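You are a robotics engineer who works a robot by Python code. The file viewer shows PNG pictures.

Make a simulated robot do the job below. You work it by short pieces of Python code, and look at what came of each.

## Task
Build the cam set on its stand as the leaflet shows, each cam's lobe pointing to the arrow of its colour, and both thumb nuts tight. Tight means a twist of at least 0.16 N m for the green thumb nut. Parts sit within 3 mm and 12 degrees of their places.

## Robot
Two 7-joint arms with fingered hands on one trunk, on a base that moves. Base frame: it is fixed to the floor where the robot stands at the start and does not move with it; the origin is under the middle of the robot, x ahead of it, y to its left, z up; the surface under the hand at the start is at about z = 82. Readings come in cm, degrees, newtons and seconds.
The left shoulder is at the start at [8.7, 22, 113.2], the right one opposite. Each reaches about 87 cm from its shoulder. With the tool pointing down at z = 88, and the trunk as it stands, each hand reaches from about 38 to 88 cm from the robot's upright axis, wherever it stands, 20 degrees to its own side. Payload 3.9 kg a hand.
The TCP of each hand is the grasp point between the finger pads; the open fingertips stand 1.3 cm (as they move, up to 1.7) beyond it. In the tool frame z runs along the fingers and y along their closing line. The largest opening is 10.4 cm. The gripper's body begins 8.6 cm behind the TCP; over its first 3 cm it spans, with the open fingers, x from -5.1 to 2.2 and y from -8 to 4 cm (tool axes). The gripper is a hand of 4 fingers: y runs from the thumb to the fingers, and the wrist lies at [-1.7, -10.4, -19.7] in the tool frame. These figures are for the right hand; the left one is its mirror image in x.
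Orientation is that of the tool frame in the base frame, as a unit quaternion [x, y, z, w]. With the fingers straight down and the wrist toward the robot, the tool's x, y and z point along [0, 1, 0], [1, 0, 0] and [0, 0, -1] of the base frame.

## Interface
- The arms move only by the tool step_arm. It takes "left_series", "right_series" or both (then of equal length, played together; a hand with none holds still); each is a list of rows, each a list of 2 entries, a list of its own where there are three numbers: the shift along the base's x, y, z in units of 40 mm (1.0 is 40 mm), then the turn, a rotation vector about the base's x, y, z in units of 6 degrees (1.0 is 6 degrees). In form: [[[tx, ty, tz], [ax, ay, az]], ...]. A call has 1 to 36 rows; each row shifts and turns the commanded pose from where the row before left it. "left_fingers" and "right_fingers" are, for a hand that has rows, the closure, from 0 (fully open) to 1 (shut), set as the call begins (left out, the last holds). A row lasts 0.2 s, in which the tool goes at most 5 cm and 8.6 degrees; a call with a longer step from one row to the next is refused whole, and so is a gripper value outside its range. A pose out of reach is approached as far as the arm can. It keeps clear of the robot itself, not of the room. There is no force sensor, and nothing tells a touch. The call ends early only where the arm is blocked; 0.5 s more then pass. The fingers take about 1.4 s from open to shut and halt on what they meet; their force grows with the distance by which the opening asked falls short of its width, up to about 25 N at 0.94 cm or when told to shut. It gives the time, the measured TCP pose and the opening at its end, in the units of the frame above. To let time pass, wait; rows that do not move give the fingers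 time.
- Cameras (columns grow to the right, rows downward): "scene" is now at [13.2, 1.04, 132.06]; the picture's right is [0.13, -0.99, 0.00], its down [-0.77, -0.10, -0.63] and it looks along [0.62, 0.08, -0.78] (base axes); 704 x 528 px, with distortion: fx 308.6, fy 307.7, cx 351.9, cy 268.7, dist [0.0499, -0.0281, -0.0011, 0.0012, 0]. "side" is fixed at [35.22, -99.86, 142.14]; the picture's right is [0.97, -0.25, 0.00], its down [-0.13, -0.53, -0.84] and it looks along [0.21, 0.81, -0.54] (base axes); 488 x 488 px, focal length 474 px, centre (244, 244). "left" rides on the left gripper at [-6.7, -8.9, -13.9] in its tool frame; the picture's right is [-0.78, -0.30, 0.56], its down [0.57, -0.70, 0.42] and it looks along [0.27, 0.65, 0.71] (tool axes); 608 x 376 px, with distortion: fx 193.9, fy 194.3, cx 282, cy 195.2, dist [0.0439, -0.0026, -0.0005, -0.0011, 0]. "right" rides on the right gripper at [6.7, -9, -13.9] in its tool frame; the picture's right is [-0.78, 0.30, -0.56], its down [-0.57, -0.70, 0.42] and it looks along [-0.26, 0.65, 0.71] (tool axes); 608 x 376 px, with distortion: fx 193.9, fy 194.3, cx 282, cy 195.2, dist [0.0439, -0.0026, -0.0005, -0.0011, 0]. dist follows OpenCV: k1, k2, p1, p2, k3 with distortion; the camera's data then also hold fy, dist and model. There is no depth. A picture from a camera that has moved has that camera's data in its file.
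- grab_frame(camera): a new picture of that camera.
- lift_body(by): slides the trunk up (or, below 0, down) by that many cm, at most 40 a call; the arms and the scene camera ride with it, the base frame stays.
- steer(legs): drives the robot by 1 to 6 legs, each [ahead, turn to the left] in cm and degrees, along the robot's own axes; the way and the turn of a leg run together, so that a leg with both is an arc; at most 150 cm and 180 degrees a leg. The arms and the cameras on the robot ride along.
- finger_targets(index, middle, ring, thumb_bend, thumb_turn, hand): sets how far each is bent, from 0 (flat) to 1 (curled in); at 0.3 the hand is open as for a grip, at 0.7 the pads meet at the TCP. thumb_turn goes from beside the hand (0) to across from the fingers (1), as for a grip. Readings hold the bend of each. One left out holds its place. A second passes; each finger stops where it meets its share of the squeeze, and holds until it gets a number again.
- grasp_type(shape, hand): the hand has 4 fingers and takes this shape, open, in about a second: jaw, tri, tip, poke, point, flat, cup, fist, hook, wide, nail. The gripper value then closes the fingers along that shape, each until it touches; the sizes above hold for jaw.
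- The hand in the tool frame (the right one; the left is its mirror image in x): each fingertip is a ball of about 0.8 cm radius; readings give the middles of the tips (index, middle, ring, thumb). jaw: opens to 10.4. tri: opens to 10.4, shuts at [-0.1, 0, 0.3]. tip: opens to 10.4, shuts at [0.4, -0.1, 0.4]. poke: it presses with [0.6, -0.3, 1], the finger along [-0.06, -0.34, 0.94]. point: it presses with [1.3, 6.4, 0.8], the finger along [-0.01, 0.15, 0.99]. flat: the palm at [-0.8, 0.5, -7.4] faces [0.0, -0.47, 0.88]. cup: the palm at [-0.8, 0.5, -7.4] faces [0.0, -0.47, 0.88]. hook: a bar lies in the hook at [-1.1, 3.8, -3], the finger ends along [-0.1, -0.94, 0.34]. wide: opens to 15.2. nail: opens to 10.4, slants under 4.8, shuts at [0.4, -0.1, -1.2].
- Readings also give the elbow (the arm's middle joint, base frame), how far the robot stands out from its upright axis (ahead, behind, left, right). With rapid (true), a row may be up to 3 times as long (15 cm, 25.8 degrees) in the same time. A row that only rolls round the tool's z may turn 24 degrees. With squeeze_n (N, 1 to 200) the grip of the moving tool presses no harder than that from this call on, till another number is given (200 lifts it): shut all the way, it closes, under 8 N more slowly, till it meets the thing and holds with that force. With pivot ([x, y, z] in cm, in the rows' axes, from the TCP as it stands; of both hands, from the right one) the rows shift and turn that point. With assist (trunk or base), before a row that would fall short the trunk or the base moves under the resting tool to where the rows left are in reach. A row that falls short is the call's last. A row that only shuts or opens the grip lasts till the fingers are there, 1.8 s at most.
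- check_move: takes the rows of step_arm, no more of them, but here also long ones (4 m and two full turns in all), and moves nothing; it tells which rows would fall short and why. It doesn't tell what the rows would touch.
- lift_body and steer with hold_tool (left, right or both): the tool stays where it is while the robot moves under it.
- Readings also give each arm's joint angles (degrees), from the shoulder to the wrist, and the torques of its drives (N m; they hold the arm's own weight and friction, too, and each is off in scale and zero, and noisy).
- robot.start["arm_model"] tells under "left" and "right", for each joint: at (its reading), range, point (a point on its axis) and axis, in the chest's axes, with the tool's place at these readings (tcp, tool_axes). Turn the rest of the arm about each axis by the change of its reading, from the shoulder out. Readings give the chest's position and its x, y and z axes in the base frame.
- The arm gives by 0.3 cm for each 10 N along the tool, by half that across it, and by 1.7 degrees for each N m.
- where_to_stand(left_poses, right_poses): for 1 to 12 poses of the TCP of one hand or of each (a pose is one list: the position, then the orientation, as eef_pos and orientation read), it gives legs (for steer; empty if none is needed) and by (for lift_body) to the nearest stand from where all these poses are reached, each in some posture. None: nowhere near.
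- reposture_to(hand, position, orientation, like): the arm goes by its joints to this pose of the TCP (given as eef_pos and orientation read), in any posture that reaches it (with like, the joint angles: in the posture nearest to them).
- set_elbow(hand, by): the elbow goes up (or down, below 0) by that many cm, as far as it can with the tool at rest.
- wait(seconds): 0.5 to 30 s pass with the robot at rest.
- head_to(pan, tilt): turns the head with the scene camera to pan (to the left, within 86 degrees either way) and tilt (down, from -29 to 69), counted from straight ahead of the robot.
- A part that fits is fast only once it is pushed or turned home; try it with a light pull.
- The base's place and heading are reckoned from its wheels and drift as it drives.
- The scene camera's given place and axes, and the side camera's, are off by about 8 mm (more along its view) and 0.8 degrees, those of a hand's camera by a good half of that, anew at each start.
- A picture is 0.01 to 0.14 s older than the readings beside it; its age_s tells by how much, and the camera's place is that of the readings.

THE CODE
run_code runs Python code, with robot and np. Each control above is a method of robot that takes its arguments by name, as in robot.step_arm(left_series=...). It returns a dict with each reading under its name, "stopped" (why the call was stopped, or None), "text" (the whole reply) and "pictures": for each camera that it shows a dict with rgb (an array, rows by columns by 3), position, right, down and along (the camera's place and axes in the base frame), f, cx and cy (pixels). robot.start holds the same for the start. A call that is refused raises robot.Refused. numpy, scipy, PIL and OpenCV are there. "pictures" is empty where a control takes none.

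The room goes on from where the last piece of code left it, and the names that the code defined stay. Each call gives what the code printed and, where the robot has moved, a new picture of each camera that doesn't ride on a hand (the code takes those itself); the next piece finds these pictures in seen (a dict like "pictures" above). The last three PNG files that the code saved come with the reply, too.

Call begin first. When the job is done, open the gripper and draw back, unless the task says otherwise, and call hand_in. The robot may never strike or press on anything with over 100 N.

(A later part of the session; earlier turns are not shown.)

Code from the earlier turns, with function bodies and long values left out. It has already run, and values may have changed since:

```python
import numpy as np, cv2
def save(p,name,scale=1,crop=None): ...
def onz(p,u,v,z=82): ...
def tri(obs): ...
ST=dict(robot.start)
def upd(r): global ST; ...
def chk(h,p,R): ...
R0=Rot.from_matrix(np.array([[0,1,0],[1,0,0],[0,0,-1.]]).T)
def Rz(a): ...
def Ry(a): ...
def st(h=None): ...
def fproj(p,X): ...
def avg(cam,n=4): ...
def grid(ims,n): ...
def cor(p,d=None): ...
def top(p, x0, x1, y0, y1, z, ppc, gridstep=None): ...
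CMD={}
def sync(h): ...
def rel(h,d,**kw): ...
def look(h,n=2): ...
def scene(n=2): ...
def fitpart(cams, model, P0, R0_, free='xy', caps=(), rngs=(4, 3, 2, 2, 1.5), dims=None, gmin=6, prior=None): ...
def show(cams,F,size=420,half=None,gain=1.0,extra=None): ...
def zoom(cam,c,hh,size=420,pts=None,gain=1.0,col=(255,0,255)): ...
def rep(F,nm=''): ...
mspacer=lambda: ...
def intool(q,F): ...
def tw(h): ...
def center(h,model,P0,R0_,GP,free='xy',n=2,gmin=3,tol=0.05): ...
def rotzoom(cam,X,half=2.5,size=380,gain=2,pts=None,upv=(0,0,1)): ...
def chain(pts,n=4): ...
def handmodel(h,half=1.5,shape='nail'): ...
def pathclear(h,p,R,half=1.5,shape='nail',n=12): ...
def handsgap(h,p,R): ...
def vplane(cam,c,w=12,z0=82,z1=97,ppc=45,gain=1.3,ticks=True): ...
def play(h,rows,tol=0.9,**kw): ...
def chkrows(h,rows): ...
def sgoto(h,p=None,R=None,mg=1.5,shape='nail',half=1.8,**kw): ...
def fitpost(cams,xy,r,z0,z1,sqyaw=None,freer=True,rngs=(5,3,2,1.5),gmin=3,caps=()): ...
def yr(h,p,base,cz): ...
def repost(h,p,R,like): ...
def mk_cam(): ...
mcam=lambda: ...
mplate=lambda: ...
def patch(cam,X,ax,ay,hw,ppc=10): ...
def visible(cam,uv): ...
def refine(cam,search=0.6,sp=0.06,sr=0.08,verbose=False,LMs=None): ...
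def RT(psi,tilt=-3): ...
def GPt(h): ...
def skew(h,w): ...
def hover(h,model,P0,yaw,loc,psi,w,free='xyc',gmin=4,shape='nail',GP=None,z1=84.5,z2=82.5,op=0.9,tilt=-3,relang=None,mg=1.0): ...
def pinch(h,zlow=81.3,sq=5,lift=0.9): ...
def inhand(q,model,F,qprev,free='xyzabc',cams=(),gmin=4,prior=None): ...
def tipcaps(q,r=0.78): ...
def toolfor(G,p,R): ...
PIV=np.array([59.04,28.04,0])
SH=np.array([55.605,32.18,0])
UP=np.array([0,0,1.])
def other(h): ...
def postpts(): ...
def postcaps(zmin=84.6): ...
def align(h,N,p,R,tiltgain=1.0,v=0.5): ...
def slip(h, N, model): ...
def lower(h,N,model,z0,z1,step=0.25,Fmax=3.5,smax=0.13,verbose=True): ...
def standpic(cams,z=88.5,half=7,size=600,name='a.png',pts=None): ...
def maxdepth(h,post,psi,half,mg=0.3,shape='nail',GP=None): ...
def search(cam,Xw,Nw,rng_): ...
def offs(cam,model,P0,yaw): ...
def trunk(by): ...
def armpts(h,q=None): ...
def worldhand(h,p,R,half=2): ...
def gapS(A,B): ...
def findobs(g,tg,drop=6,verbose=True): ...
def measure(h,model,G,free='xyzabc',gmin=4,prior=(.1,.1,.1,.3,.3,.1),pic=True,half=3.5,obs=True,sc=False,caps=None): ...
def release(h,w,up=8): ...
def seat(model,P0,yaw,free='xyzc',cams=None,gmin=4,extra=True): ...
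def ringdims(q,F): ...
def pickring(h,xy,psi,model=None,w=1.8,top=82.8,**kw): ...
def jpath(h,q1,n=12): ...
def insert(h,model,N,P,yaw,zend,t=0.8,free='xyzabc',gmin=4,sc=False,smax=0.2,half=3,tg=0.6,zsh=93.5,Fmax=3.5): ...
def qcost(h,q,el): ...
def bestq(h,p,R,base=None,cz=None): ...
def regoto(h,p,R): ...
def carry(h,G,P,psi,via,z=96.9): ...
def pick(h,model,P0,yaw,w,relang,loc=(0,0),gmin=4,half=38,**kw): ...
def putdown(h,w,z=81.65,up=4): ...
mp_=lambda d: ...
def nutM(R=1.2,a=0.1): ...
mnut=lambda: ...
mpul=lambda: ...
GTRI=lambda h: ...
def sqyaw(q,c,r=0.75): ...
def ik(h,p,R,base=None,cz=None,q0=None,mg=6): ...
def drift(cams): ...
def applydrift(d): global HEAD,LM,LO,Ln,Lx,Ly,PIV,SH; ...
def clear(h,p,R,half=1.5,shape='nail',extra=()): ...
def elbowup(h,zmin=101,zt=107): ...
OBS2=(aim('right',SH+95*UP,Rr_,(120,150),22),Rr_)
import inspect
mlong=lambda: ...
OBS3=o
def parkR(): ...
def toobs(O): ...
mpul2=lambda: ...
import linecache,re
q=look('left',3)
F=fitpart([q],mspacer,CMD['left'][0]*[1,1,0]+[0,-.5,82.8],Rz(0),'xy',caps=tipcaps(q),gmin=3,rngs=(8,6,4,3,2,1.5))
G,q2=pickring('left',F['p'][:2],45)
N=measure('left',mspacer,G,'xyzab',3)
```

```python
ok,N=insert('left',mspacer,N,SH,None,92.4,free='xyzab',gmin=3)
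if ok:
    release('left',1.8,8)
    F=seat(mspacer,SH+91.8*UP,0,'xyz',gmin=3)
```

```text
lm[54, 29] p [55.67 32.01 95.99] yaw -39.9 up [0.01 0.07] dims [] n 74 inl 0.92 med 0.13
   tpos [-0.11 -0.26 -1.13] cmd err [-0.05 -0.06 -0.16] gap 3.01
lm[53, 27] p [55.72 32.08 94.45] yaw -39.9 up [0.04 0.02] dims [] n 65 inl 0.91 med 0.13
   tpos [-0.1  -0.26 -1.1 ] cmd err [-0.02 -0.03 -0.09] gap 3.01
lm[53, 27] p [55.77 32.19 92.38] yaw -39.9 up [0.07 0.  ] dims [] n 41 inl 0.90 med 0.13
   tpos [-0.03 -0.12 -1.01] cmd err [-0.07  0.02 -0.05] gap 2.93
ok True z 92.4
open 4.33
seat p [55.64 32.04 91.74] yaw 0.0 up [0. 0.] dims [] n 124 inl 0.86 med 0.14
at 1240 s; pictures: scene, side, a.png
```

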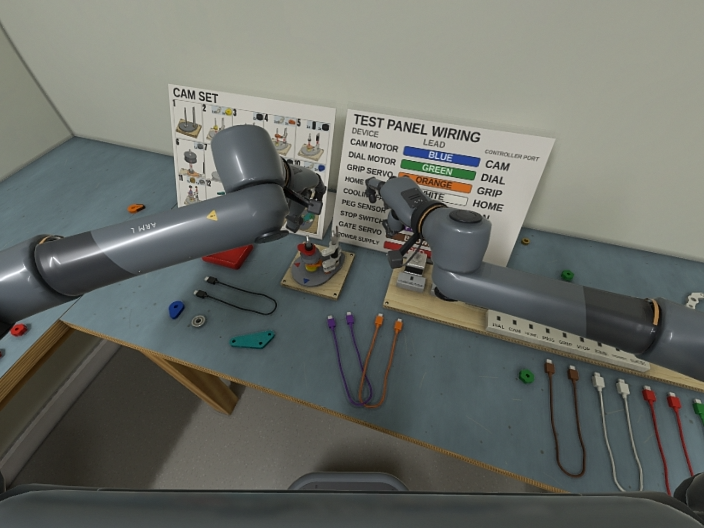

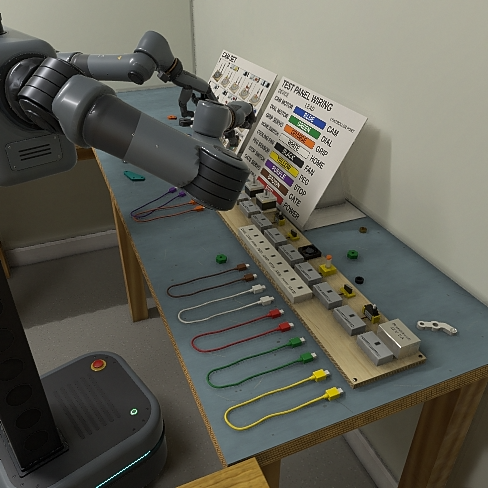

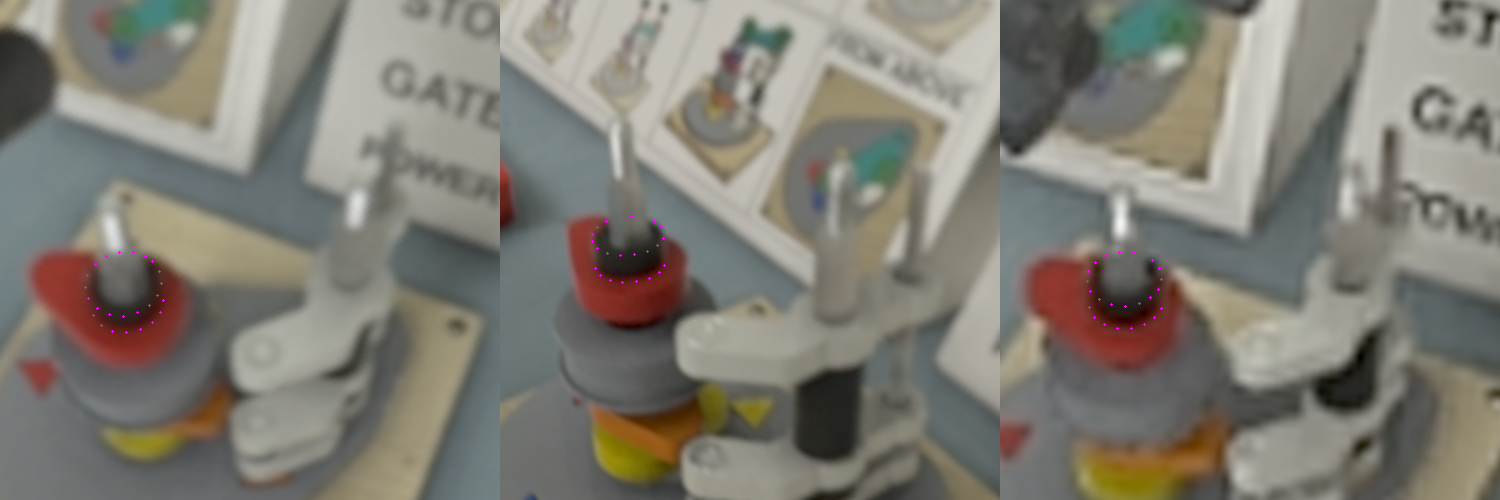

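```python
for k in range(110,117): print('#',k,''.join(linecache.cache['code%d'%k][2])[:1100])
for nm,xy,pss in [('sp5',(77.8,-29.9),(-95,-80,-65,65,80)),('lever4',(85,-46.5),(-80,-55,-30,0,45)),('bush',(87.6,-11.8),(-90,-60,-30,0,30,60)),('nutB',(80.3,-21.4),(-80,-50,-20,10,40))]:
    for ps in pss:
        p=np.array([*xy,81.4]);b=bestq('right',p,RT(ps));c=clear('right',p,RT(ps));print(nm,ps,b and (round(b[0],2),b[1].round(),b[2].round()),c['leaf'],c['wall'])
```

```text
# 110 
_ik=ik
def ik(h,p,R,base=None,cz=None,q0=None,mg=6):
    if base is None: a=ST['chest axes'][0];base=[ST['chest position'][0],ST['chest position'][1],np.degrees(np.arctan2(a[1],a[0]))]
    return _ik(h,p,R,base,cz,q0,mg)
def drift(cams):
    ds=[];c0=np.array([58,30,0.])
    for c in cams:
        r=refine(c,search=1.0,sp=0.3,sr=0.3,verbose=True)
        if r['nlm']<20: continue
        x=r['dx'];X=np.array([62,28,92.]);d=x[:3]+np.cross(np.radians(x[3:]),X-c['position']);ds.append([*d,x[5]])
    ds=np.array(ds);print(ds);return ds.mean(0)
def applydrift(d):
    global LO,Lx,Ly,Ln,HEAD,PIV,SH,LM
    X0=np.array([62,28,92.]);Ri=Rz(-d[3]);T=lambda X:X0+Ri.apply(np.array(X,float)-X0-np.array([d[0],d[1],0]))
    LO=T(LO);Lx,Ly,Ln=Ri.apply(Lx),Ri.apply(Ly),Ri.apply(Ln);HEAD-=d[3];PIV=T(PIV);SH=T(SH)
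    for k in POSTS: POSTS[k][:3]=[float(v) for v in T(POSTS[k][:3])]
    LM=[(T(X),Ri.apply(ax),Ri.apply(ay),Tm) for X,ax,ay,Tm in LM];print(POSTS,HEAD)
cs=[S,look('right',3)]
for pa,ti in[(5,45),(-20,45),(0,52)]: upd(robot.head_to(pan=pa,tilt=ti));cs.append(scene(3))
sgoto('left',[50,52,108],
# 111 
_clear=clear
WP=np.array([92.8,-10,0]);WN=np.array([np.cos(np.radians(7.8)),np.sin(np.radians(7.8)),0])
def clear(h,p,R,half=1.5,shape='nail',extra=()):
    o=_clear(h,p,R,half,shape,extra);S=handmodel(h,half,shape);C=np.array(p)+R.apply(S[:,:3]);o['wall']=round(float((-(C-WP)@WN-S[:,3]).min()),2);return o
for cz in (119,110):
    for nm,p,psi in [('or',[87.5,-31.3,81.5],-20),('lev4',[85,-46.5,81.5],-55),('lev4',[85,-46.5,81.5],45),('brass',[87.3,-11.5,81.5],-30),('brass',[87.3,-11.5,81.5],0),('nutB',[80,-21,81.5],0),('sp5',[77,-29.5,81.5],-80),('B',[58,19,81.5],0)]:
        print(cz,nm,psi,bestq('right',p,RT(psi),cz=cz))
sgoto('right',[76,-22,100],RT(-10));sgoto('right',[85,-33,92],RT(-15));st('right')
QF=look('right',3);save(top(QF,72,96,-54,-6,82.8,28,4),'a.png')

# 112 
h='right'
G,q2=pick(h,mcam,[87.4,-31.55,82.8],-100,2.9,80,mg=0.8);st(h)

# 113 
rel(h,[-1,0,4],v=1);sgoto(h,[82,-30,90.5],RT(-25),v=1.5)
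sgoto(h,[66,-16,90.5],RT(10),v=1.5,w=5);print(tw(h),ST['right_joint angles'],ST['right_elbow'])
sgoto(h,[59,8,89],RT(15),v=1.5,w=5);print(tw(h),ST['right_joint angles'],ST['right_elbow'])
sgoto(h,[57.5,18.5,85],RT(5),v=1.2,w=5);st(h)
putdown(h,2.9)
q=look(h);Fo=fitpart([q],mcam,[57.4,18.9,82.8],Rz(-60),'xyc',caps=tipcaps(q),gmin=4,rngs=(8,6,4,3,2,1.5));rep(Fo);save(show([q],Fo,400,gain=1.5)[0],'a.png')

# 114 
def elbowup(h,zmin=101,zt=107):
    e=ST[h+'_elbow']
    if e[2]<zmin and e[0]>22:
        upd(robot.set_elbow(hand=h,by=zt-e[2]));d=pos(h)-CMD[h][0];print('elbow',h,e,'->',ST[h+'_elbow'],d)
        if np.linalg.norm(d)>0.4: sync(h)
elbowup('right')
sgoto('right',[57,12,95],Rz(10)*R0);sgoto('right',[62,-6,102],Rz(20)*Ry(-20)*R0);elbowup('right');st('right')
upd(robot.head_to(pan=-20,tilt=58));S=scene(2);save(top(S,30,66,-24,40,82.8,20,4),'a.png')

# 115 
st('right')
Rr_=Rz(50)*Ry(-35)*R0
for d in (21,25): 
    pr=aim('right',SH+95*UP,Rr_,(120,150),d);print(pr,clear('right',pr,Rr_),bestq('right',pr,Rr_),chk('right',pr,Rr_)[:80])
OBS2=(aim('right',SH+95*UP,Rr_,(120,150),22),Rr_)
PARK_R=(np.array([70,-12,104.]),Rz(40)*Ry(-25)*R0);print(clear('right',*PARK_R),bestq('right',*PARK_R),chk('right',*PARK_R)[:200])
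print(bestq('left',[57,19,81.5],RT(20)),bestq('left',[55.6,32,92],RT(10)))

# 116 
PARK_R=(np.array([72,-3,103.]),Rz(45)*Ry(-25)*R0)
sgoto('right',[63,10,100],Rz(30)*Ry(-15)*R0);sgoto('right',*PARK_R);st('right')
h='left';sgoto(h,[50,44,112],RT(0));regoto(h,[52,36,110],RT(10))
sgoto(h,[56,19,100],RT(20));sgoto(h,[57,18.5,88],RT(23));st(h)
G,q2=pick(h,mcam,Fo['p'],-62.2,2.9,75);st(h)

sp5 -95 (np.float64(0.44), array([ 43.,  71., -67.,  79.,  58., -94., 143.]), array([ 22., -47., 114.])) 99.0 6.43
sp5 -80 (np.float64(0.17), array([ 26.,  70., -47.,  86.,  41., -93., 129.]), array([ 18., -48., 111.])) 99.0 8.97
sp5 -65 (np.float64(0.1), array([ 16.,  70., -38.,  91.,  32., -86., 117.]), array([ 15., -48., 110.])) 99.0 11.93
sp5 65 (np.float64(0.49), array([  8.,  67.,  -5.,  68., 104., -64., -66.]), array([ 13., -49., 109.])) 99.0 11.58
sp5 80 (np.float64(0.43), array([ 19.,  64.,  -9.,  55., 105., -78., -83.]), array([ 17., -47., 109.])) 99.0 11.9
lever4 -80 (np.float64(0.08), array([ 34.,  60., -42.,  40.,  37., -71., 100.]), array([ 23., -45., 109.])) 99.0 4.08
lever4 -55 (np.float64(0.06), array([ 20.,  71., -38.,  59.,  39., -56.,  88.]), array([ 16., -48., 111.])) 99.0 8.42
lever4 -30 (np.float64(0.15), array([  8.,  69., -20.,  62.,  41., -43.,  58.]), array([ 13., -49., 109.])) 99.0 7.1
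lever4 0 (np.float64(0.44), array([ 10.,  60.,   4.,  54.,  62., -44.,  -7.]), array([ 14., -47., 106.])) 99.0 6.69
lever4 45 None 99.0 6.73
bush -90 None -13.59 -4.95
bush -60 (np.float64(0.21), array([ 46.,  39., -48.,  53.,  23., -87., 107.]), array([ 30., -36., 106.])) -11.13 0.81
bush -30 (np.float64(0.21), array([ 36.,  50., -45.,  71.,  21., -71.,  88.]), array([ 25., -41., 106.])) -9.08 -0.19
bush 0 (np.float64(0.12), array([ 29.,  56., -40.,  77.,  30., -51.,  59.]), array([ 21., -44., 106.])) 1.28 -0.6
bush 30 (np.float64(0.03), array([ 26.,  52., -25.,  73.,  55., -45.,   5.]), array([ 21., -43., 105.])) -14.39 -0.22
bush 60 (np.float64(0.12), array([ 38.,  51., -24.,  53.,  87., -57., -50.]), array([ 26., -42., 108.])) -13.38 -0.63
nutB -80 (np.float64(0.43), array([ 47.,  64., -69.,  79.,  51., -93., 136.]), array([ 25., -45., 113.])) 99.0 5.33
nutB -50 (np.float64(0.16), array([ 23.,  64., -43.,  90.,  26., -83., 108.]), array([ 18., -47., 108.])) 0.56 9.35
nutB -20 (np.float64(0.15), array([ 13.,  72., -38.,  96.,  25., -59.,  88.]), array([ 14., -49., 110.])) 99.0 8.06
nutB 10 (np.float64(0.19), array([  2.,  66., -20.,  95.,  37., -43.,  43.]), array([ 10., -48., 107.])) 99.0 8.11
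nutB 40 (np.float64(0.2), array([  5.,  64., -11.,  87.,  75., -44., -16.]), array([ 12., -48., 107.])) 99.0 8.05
at 1240 s; pictures: none, as the robot has not moved
```

```python
sgoto('left',[50,44,103],RT(0),v=2.5)
sgoto('right',[68,8,102],Rz(30)*Ry(-25)*R0,v=2.5);sgoto('right',[72,-14,101],RT(-10),v=2.5);sgoto('right',[80,-27,93],RT(-50),v=2.5);st()
QF=look('right',3);save(top(QF,66,96,-54,-4,82.4,24,4),'a.png');save(cv2.resize(QF['rgb'],None,fx=2,fy=2,interpolation=cv2.INTER_CUBIC),'b.png')
```

```text
left [ 50.05  43.88 102.99] [0.71 0.71 0.02 0.02] w 2.76 q [38.2, 81.7, -36.2, 125.7, 67.7, -56.7, 31.7] elb [4.21, 52.62, 118.78]
right [ 79.95 -26.94  92.98] [0.94 0.34 0.01 0.03] w 3.84 q [31.4, 89.2, -50.2, 103.6, 46.6, -80.0, 108.9] elb [43.78, -38.96, 120.22]
base [8.07, 0.52, 25.1] chest [8.04, 0.04, 120.11] t 1247.4
at 1247 s; pictures: scene, side, a.png, b.png
```

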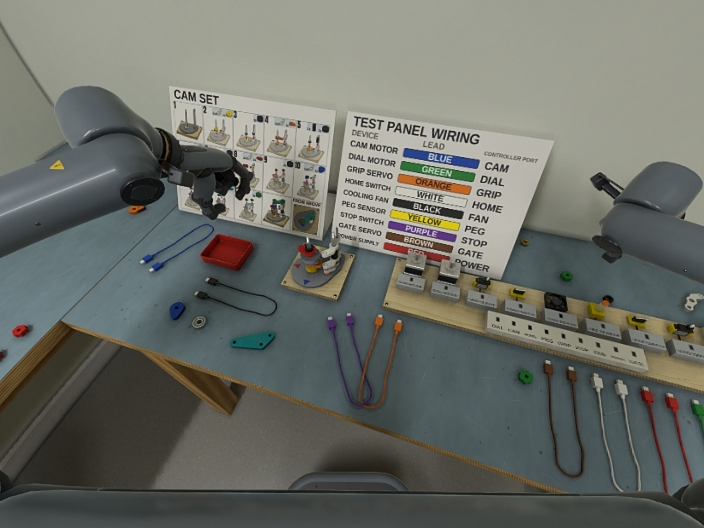

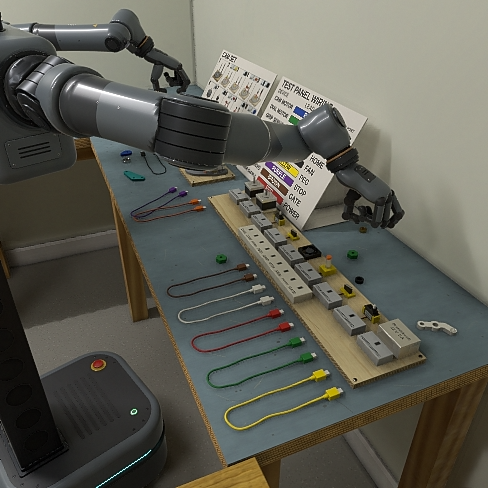

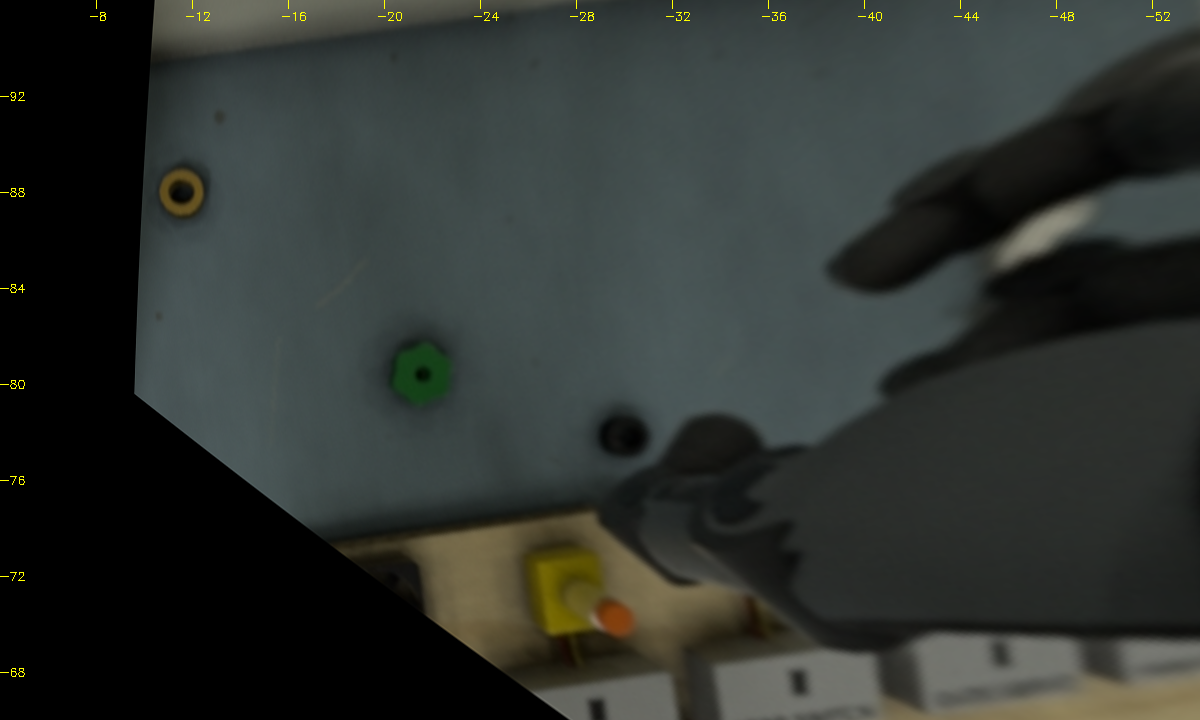

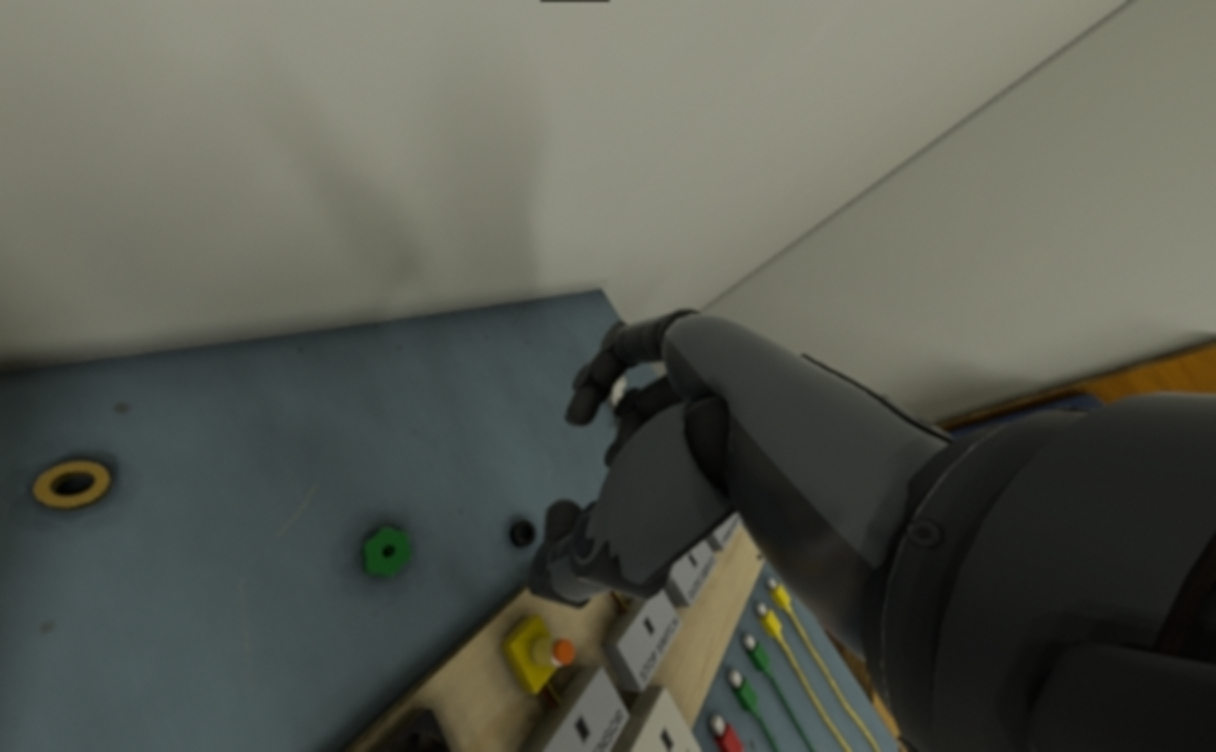

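```python
S=refine(scene(3));save(grid([zoom(S,(605,305),45,600),zoom(QF,(275,325),45,600,gain=1.5)],2),'a.png')
```

```text
at 1247 s; pictures: a.png
```

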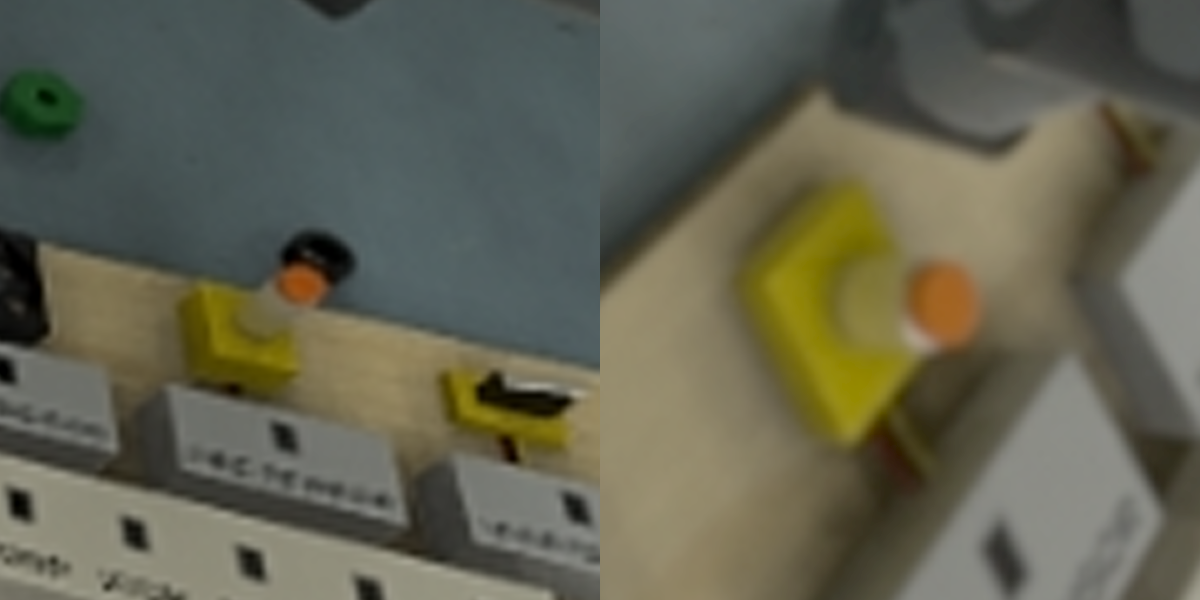

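```python
X,r=tri([(S,605+(301-300)*.15,305+(285-300)*.15),(QF,275+(945-900)*.15,325+(302-300)*.15)]);print(X,r)
EX=[('peg',(X[0],X[1],X[2]+.3,0.7)),('pegbox',(X[0],X[1],85.5,2.0)),('sw',(73,-34.5,86,2.0)),('fan',(70.8,-19,85.5,2.8))]
BP=np.array([75.0,-28.8]);BN=np.array([np.cos(np.radians(7.8)),np.sin(np.radians(7.8))])
def board(h,p,R,half=1.6,ztop=83.5):
    S=handmodel(h,half);C=np.array(p)+R.apply(S[:,:3]);d=(C[:,:2]-BP)@BN;return round(float((np.hypot(np.maximum(d,0),np.maximum(C[:,2]-ztop,0))-S[:,3]).min()),2)
for ps in(-100,-90,-80,-70,-60,-50,70,85):
    R=RT(ps);p=np.r_[(np.array([77.85,-29.9,0])-R.apply(GPt('right')))[:2],81.55];c=clear('right',p,R,2.2,extra=EX);print(ps,{k:c[k] for k in('peg','pegbox','sw','fan','wall')},board('right',p,R,2.2))
```

```text
[ 71.84 -26.94  86.82] [array([-0., -0.]), array([ 0.1, -0. ])]
-100 {'peg': 1.81, 'pegbox': 0.69, 'sw': -0.56, 'fan': 5.59, 'wall': 6.16} 0.45
-90 {'peg': 2.01, 'pegbox': 1.05, 'sw': -0.94, 'fan': 4.9, 'wall': 7.64} 0.61
-80 {'peg': 2.39, 'pegbox': 1.48, 'sw': -0.91, 'fan': 4.38, 'wall': 9.36} 0.66
-70 {'peg': 2.34, 'pegbox': 1.1, 'sw': -0.44, 'fan': 4.06, 'wall': 11.25} 0.32
-60 {'peg': 1.45, 'pegbox': 0.25, 'sw': 0.04, 'fan': 3.98, 'wall': 13.26} -0.42
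-50 {'peg': 0.61, 'pegbox': -0.54, 'sw': 0.33, 'fan': 4.16, 'wall': 12.93} -0.95
70 {'peg': 5.04, 'pegbox': 3.74, 'sw': 0.47, 'fan': 6.13, 'wall': 11.1} -0.01
85 {'peg': 4.38, 'pegbox': 3.08, 'sw': 1.79, 'fan': 4.83, 'wall': 11.54} 1.15
at 1247 s; pictures: none, as the robot has not moved
```

```python
SD=cor(avg('side',3)) if False else None
for z in(83.5,84.3,85): print(z,[onz(S,605+(u-300)*.15,305+(v-300)*.15,z).round(1) for u,v in[(445,372),(572,395),(565,445),(455,425),(490,375)]])
for ps in(80,88,95):
    R=RT(ps);p=np.r_[(np.array([77.85,-29.9,0])-R.apply(GPt('right')))[:2],81.3];print(ps,bestq('right',p,R),board('right',p,R,2.2))
R=RT(88);print(chk('right',[78.5,-30,92],R)[:300])
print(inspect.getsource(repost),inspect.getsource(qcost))
```

```text
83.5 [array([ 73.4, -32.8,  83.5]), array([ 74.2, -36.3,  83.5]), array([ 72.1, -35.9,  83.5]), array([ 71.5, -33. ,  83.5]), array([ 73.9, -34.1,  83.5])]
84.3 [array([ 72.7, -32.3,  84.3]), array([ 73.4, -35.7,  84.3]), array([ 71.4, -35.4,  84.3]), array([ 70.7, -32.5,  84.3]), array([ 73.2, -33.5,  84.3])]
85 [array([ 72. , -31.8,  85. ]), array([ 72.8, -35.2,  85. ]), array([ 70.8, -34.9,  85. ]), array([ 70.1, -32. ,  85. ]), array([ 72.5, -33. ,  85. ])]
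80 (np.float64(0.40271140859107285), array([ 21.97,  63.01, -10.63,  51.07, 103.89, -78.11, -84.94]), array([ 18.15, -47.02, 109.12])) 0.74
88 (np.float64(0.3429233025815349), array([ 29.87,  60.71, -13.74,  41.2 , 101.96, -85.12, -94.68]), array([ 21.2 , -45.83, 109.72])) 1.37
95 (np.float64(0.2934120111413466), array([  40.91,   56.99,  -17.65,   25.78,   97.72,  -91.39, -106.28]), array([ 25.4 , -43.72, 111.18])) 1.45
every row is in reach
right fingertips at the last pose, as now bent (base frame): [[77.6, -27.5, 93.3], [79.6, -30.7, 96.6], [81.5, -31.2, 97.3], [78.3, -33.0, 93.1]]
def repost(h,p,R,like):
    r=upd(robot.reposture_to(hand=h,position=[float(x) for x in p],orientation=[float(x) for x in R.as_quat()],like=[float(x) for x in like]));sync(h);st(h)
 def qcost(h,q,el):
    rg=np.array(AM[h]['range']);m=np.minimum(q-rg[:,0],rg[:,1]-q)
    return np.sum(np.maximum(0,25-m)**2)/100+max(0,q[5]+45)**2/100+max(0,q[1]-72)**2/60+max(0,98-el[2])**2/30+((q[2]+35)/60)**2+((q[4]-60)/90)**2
at 1247 s; pictures: scene, side
```

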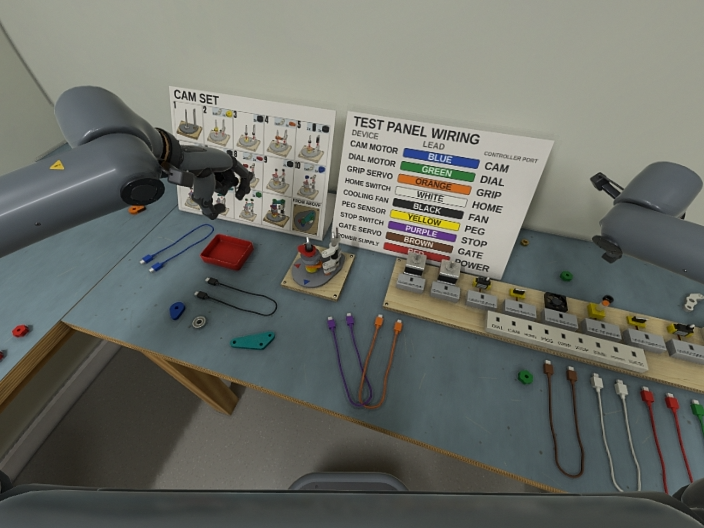

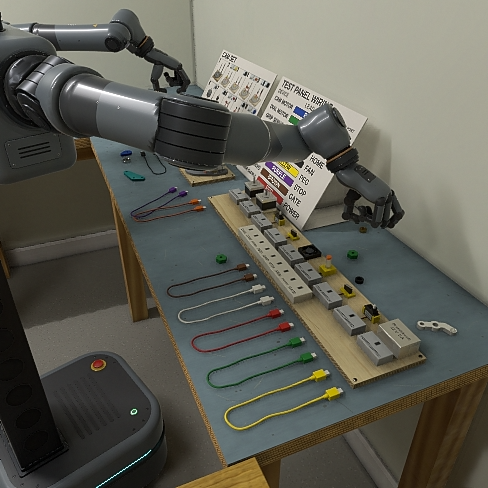

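```python
h='right'
upd(robot.set_elbow(hand=h,by=-11));sync(h)
for ps in(-5,40,86): sgoto(h,[78.5,-30,92],RT(ps),v=2,w=7);st(h)
```

```text
right [ 78.68 -30.04  92.11] [0.74 0.68 0.02 0.02] w 3.84 q [-17.1, 81.7, 1.3, 105.6, 45.4, -50.1, 56.1] elb [34.58, -43.62, 115.69]
base [8.07, 0.52, 25.1] chest [8.0, -0.11, 119.99] t 1250.6
right [ 78.57 -29.93  91.93] [0.42 0.91 0.03 0.01] w 3.84 q [-11.2, 82.5, 5.0, 90.9, 98.8, -46.6, -24.9] elb [36.13, -43.3, 116.39]
base [8.07, 0.52, 25.1] chest [8.16, -0.04, 120.21] t 1252.3
right [ 78.55 -29.92  91.94] [0.03 1.   0.03 0.  ] w 3.84 q [23.7, 70.2, -5.8, 57.9, 106.0, -89.2, -80.7] elb [44.32, -36.38, 112.94]
base [8.07, 0.52, 25.1] chest [8.13, -0.01, 120.21] t 1254.2
at 1254 s; pictures: scene, side
```

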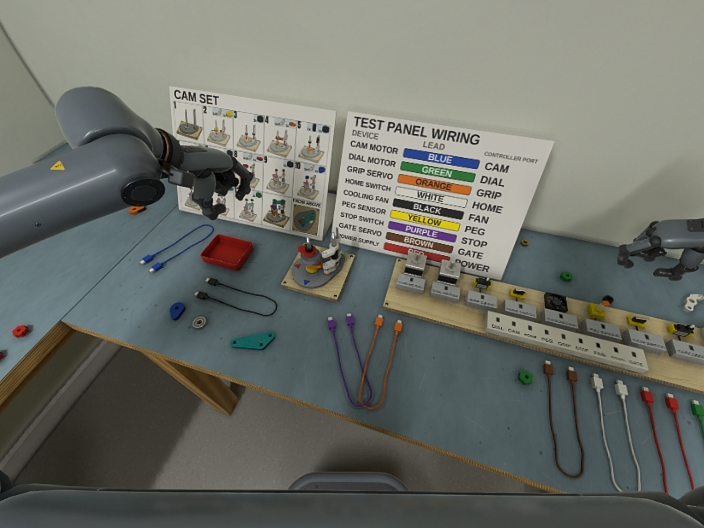

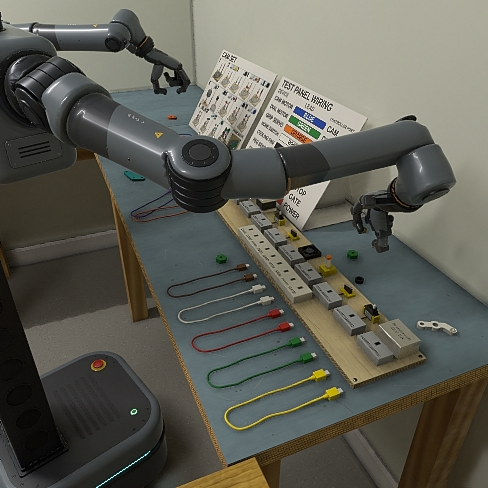

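```python
q,F=hover(h,mspacer,[77.85,-29.9,82.8],0,(0,0),86,1.8,free='xy',gmin=3);ringdims(q,F)
c=fproj(q,F['p'])[0];print(c)
save(grid([zoom(q,c,70,500,gain=1.6)]+show([q],F,500,24,2),2),'a.png')
```

```text
hover p [ 77.62 -30.2   82.8 ] yaw 0.0 up [0. 0.] dims [] n 50 inl 0.92 med 0.07
centred [-0.02 -0.01 -0.  ] p [ 77.56 -30.26  82.8 ] yaw 0.0 up [0. 0.] dims [] n 45 inl 0.98 med 0.10
ring R,t [0.88 0.76]
[281.71 233.81]
at 1258 s; pictures: scene, side, a.png
```

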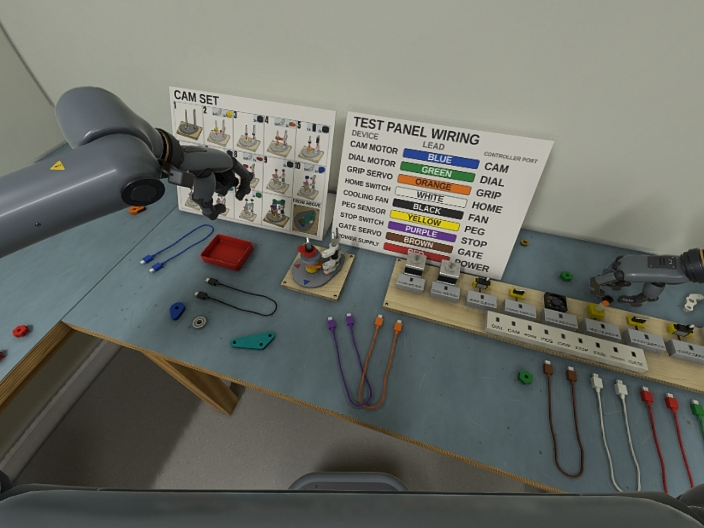

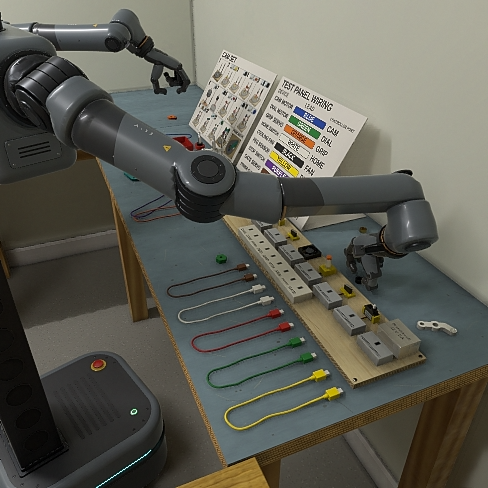

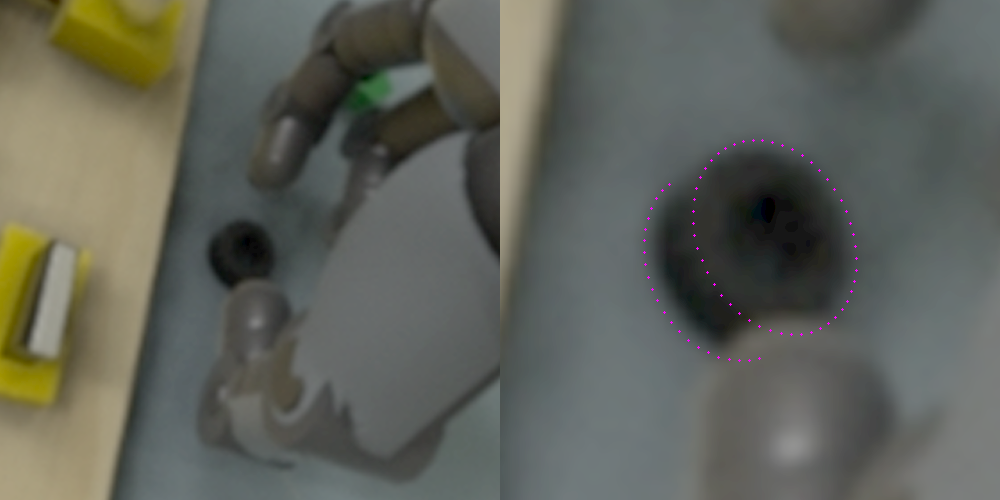

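```python
q0,q1,q2=pinch(h)
G=inhand(q2,mspacer,F,q0,'xy',gmin=3);rep(G);print(G['tpos'],q2['tips'][[0,3]].tolist())
save(grid([zoom(x,(285,228),24,380,gain=2) for x in(q0,q1,q2)]+show([q2],G,380,24,2),4),'a.png')
```

```text
touch [-1.2 -2.7  7.1] z 81.59
tip gap 2.86 2.89
 p [ 77.72 -30.46  83.31] yaw -0.1 up [ 0. -0.] dims [] n 29 inl 1.00 med 0.12
[ 0.48 -0.39 -1.23] [[0.72, 1.13, -1.16], [0.06, -1.68, -1.36]]
at 1264 s; pictures: scene, side, a.png
```

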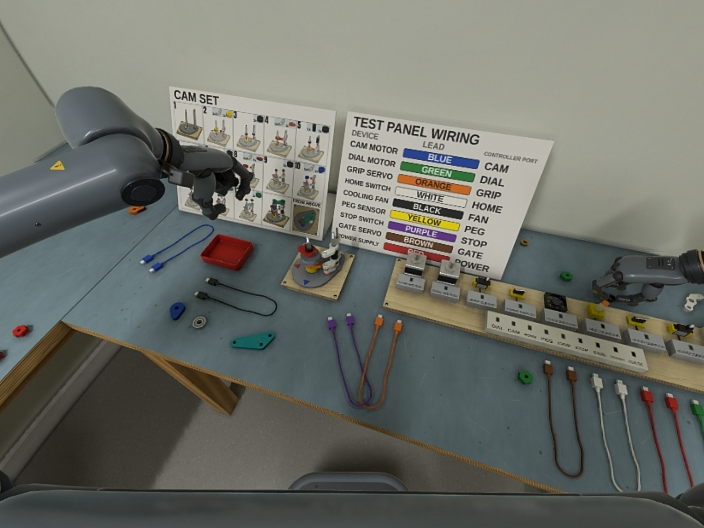

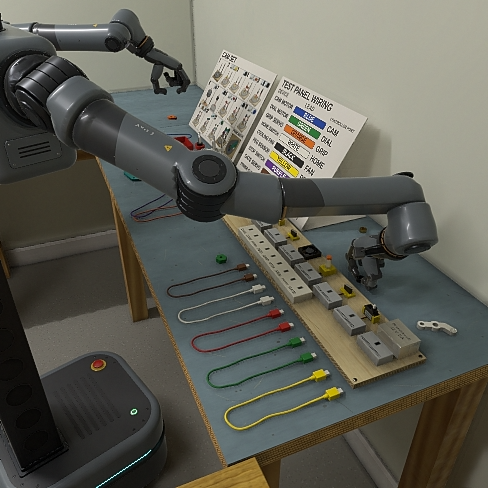

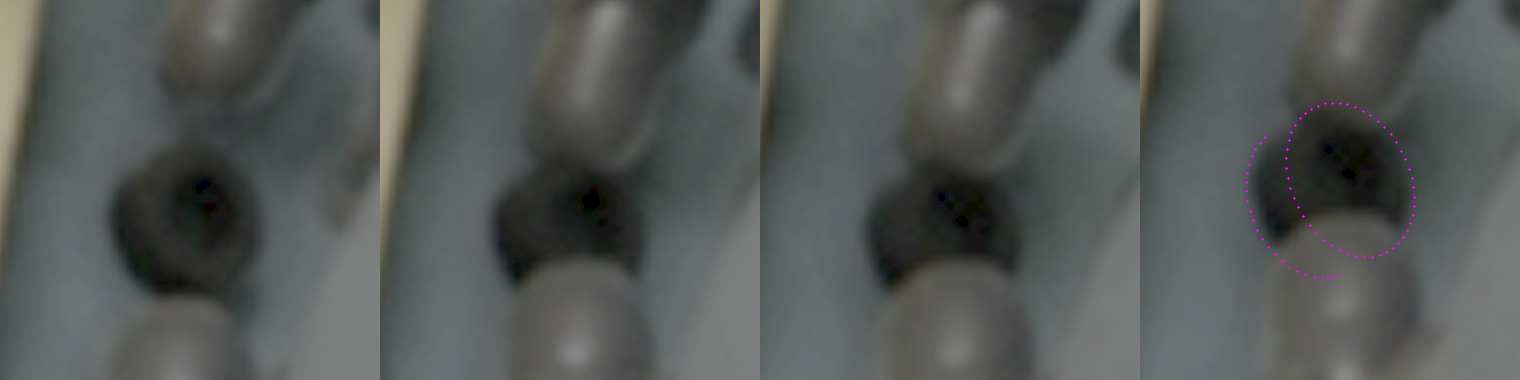

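```python
rel(h,[0.5,0,2],v=0.6);upd(robot.wait(seconds=1));print(tw(h))
assert tw(h)>2.75
rel(h,[0,0,6.5],v=1.2)
def ferry(h,w,dest=(57.5,18.5),psi=5,mid=30):
    sgoto(h,[68,-17,90.5],RT(mid),v=1.5,w=5);print(tw(h),ST['right_joint angles'],ST['right_elbow'])
    sgoto(h,[59,8,89],RT(15),v=1.5,w=5);print(tw(h),ST['right_joint angles'],ST['right_elbow'])
    elbowup(h,97,104)
    sgoto(h,[*dest,85],RT(psi),v=1.2,w=5);st(h);print(tw(h))
ferry(h,1.8,mid=45)
putdown(h,1.8)
q=look(h);Fo=fitpart([q],mspacer,[57.4,18.9,82.8],Rz(0),'xy',caps=tipcaps(q),gmin=3,rngs=(8,6,4,3,2,1.5));rep(Fo);save(show([q],Fo,400,gain=1.5)[0],'a.png')
```

```text
2.89
2.89 [-31.8, 86.6, 10.6, 122.4, 74.7, -33.9, 5.9] [32.85, -44.88, 119.22]
2.83 [16.6, 45.1, -45.5, 129.3, 5.5, -88.5, 70.9] [40.59, -29.53, 100.19]
right [57.51 18.49 85.07] [0.68 0.74 0.02 0.02] w 0.99 q [28.1, 24.1, -56.9, 107.8, -3.4, -96.6, 82.9] elb [41.74, -17.75, 97.26]
base [8.07, 0.52, 25.1] chest [8.06, 0.02, 120.16] t 1277.5
2.83
put [-0.4 -1.   5.6] 2.88
 p [57.09 18.79 82.8 ] yaw 0.0 up [0. 0.] dims [] n 50 inl 1.00 med 0.10
at 1283 s; pictures: scene, side, a.png
```

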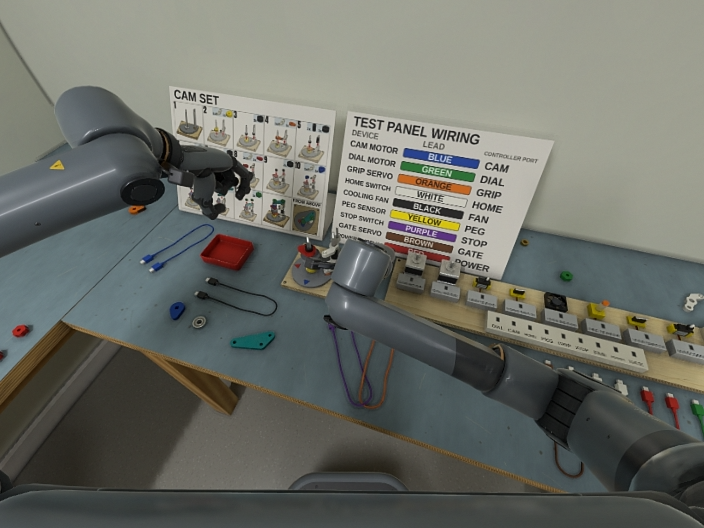

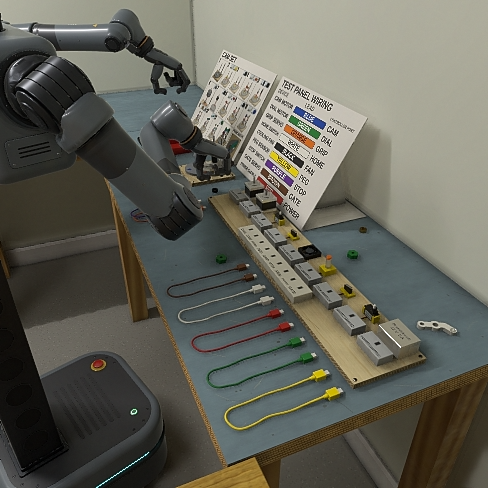

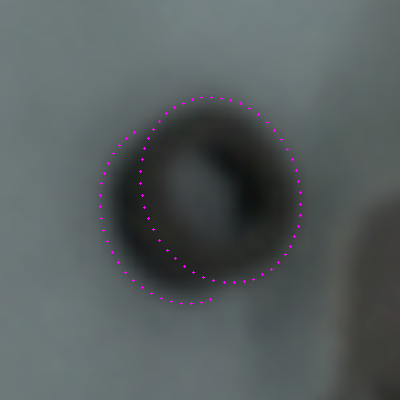

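```python
def rightaway():
    elbowup('right',101,105)
    sgoto('right',[59,12,95],Rz(15)*R0,v=2);sgoto('right',[66,4,101],Rz(30)*Ry(-15)*R0,v=2.5);sgoto('right',[73,-6,103],Rz(35)*Ry(-25)*R0,v=2.5);elbowup('right',101,105);st('right')
rightaway()
h='left';sgoto(h,[52,30,103],RT(5),v=2.5);sgoto(h,[56,18,100],RT(10),v=2.5);sgoto(h,[57,18.2,88],RT(10),v=2.5);st(h)
G,q2=pickring(h,Fo['p'][:2],10)
```

```text
elbow right [42.26, -17.73, 96.99] -> [49.54, -19.1, 105.62] [ 0.08 -0.09  0.05]
right [ 73.14  -6.08 102.96] [0.45 0.87 0.19 0.1 ] w 2.68 q [16.1, 112.6, -42.9, 121.9, -14.4, -12.2, 118.5] elb [37.62, -40.74, 129.92]
base [8.07, 0.52, 25.1] chest [7.95, 0.06, 120.21] t 1288.6
left [57.09 18.35 87.79] [0.65 0.76 0.02 0.01] w 2.76 q [50.5, 36.0, -73.6, 113.2, 19.1, -75.0, 74.8] elb [21.65, 43.47, 106.24]
base [8.07, 0.52, 25.1] chest [8.1, 0.03, 120.05] t 1293.3
hover p [57.17 18.72 82.8 ] yaw 0.0 up [0. 0.] dims [] n 50 inl 0.98 med 0.12
centred [-0.    0.03 -0.  ] p [57.06 18.69 82.8 ] yaw 0.0 up [0. 0.] dims [] n 46 inl 0.93 med 0.10
ring R,t [0.87 0.84]
touch [-0.9  0.6  5.8] z 81.6
tip gap 2.95 3.03
 p [56.89 18.92 83.36] yaw 0.0 up [ 0. -0.] dims [] n 31 inl 1.00 med 0.08
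[-0.24 -0.35 -1.22] [[-0.85, 1.08, -1.23], [0.04, -1.81, -1.36]]
at 1303 s; pictures: scene, side, a.png
```

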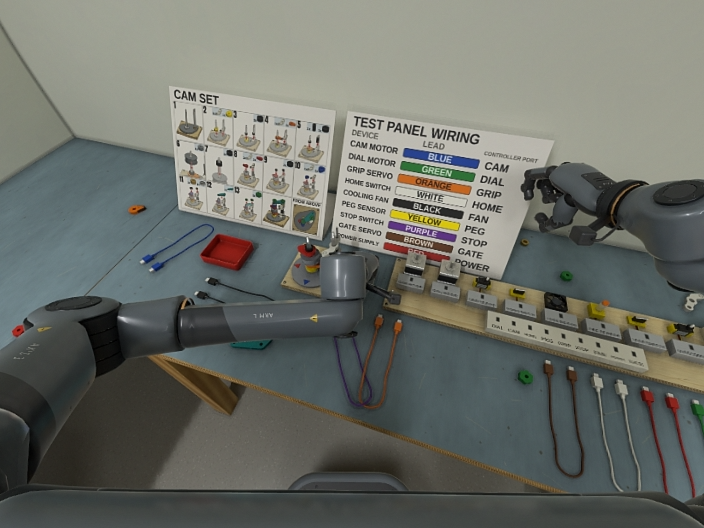

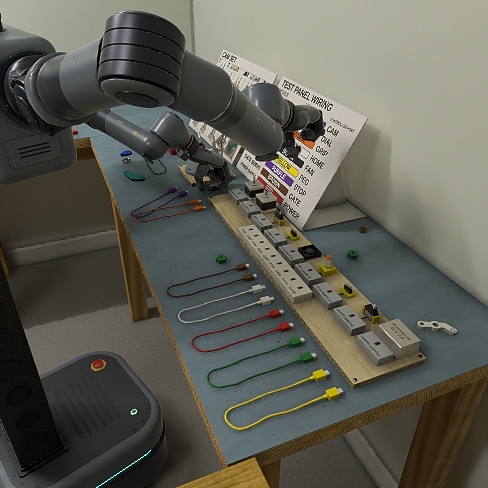

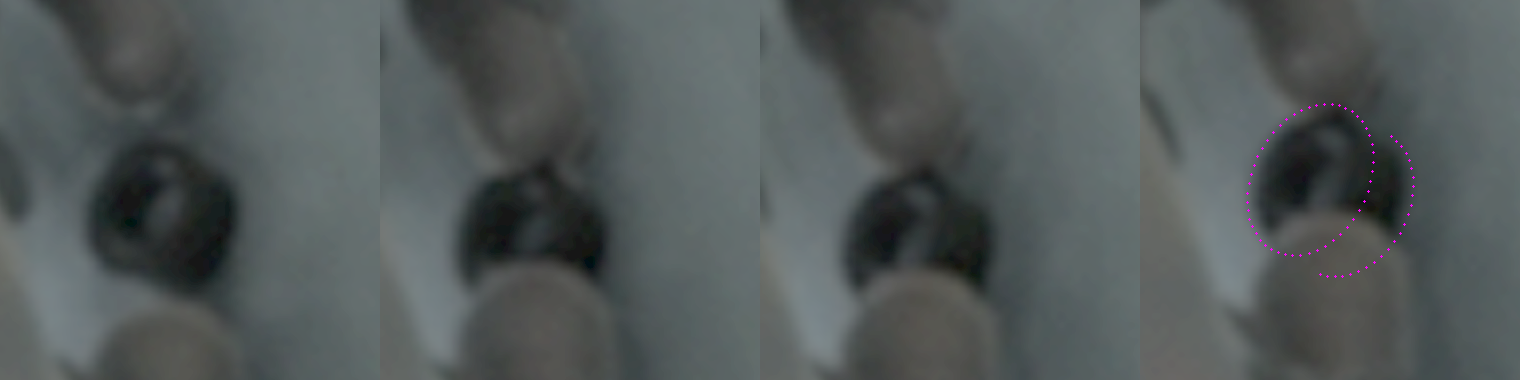

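```python
G['tpos']=np.array([-.12,-.25,-1.09])
rel('left',[0,0,3.5],v=0.8);print(tw('left'))
carry('left',G,PIV,-69,[([53,15,88],-15),([52,14,89],-62),([53,20,97],-69)])
toobs(OBS3)
N=measure('left',mspacer,G,'xyzab',3)
```

```text
3.03
[71.2, 50.1, -66.1, 90.2, 113.4, -60.2, -48.8] [22.79, 47.63, 118.64] 3.0
lm[5, 52] p [59.15 27.95 96.77] yaw -79.1 up [ 0.08 -0.07] dims [] n 55 inl 0.89 med 0.11
   tpos [-0.01 -0.19 -0.99] cmd err [-0.09  0.08 -0.03] gap 2.96
at 1318 s; pictures: scene, side, a.png
```

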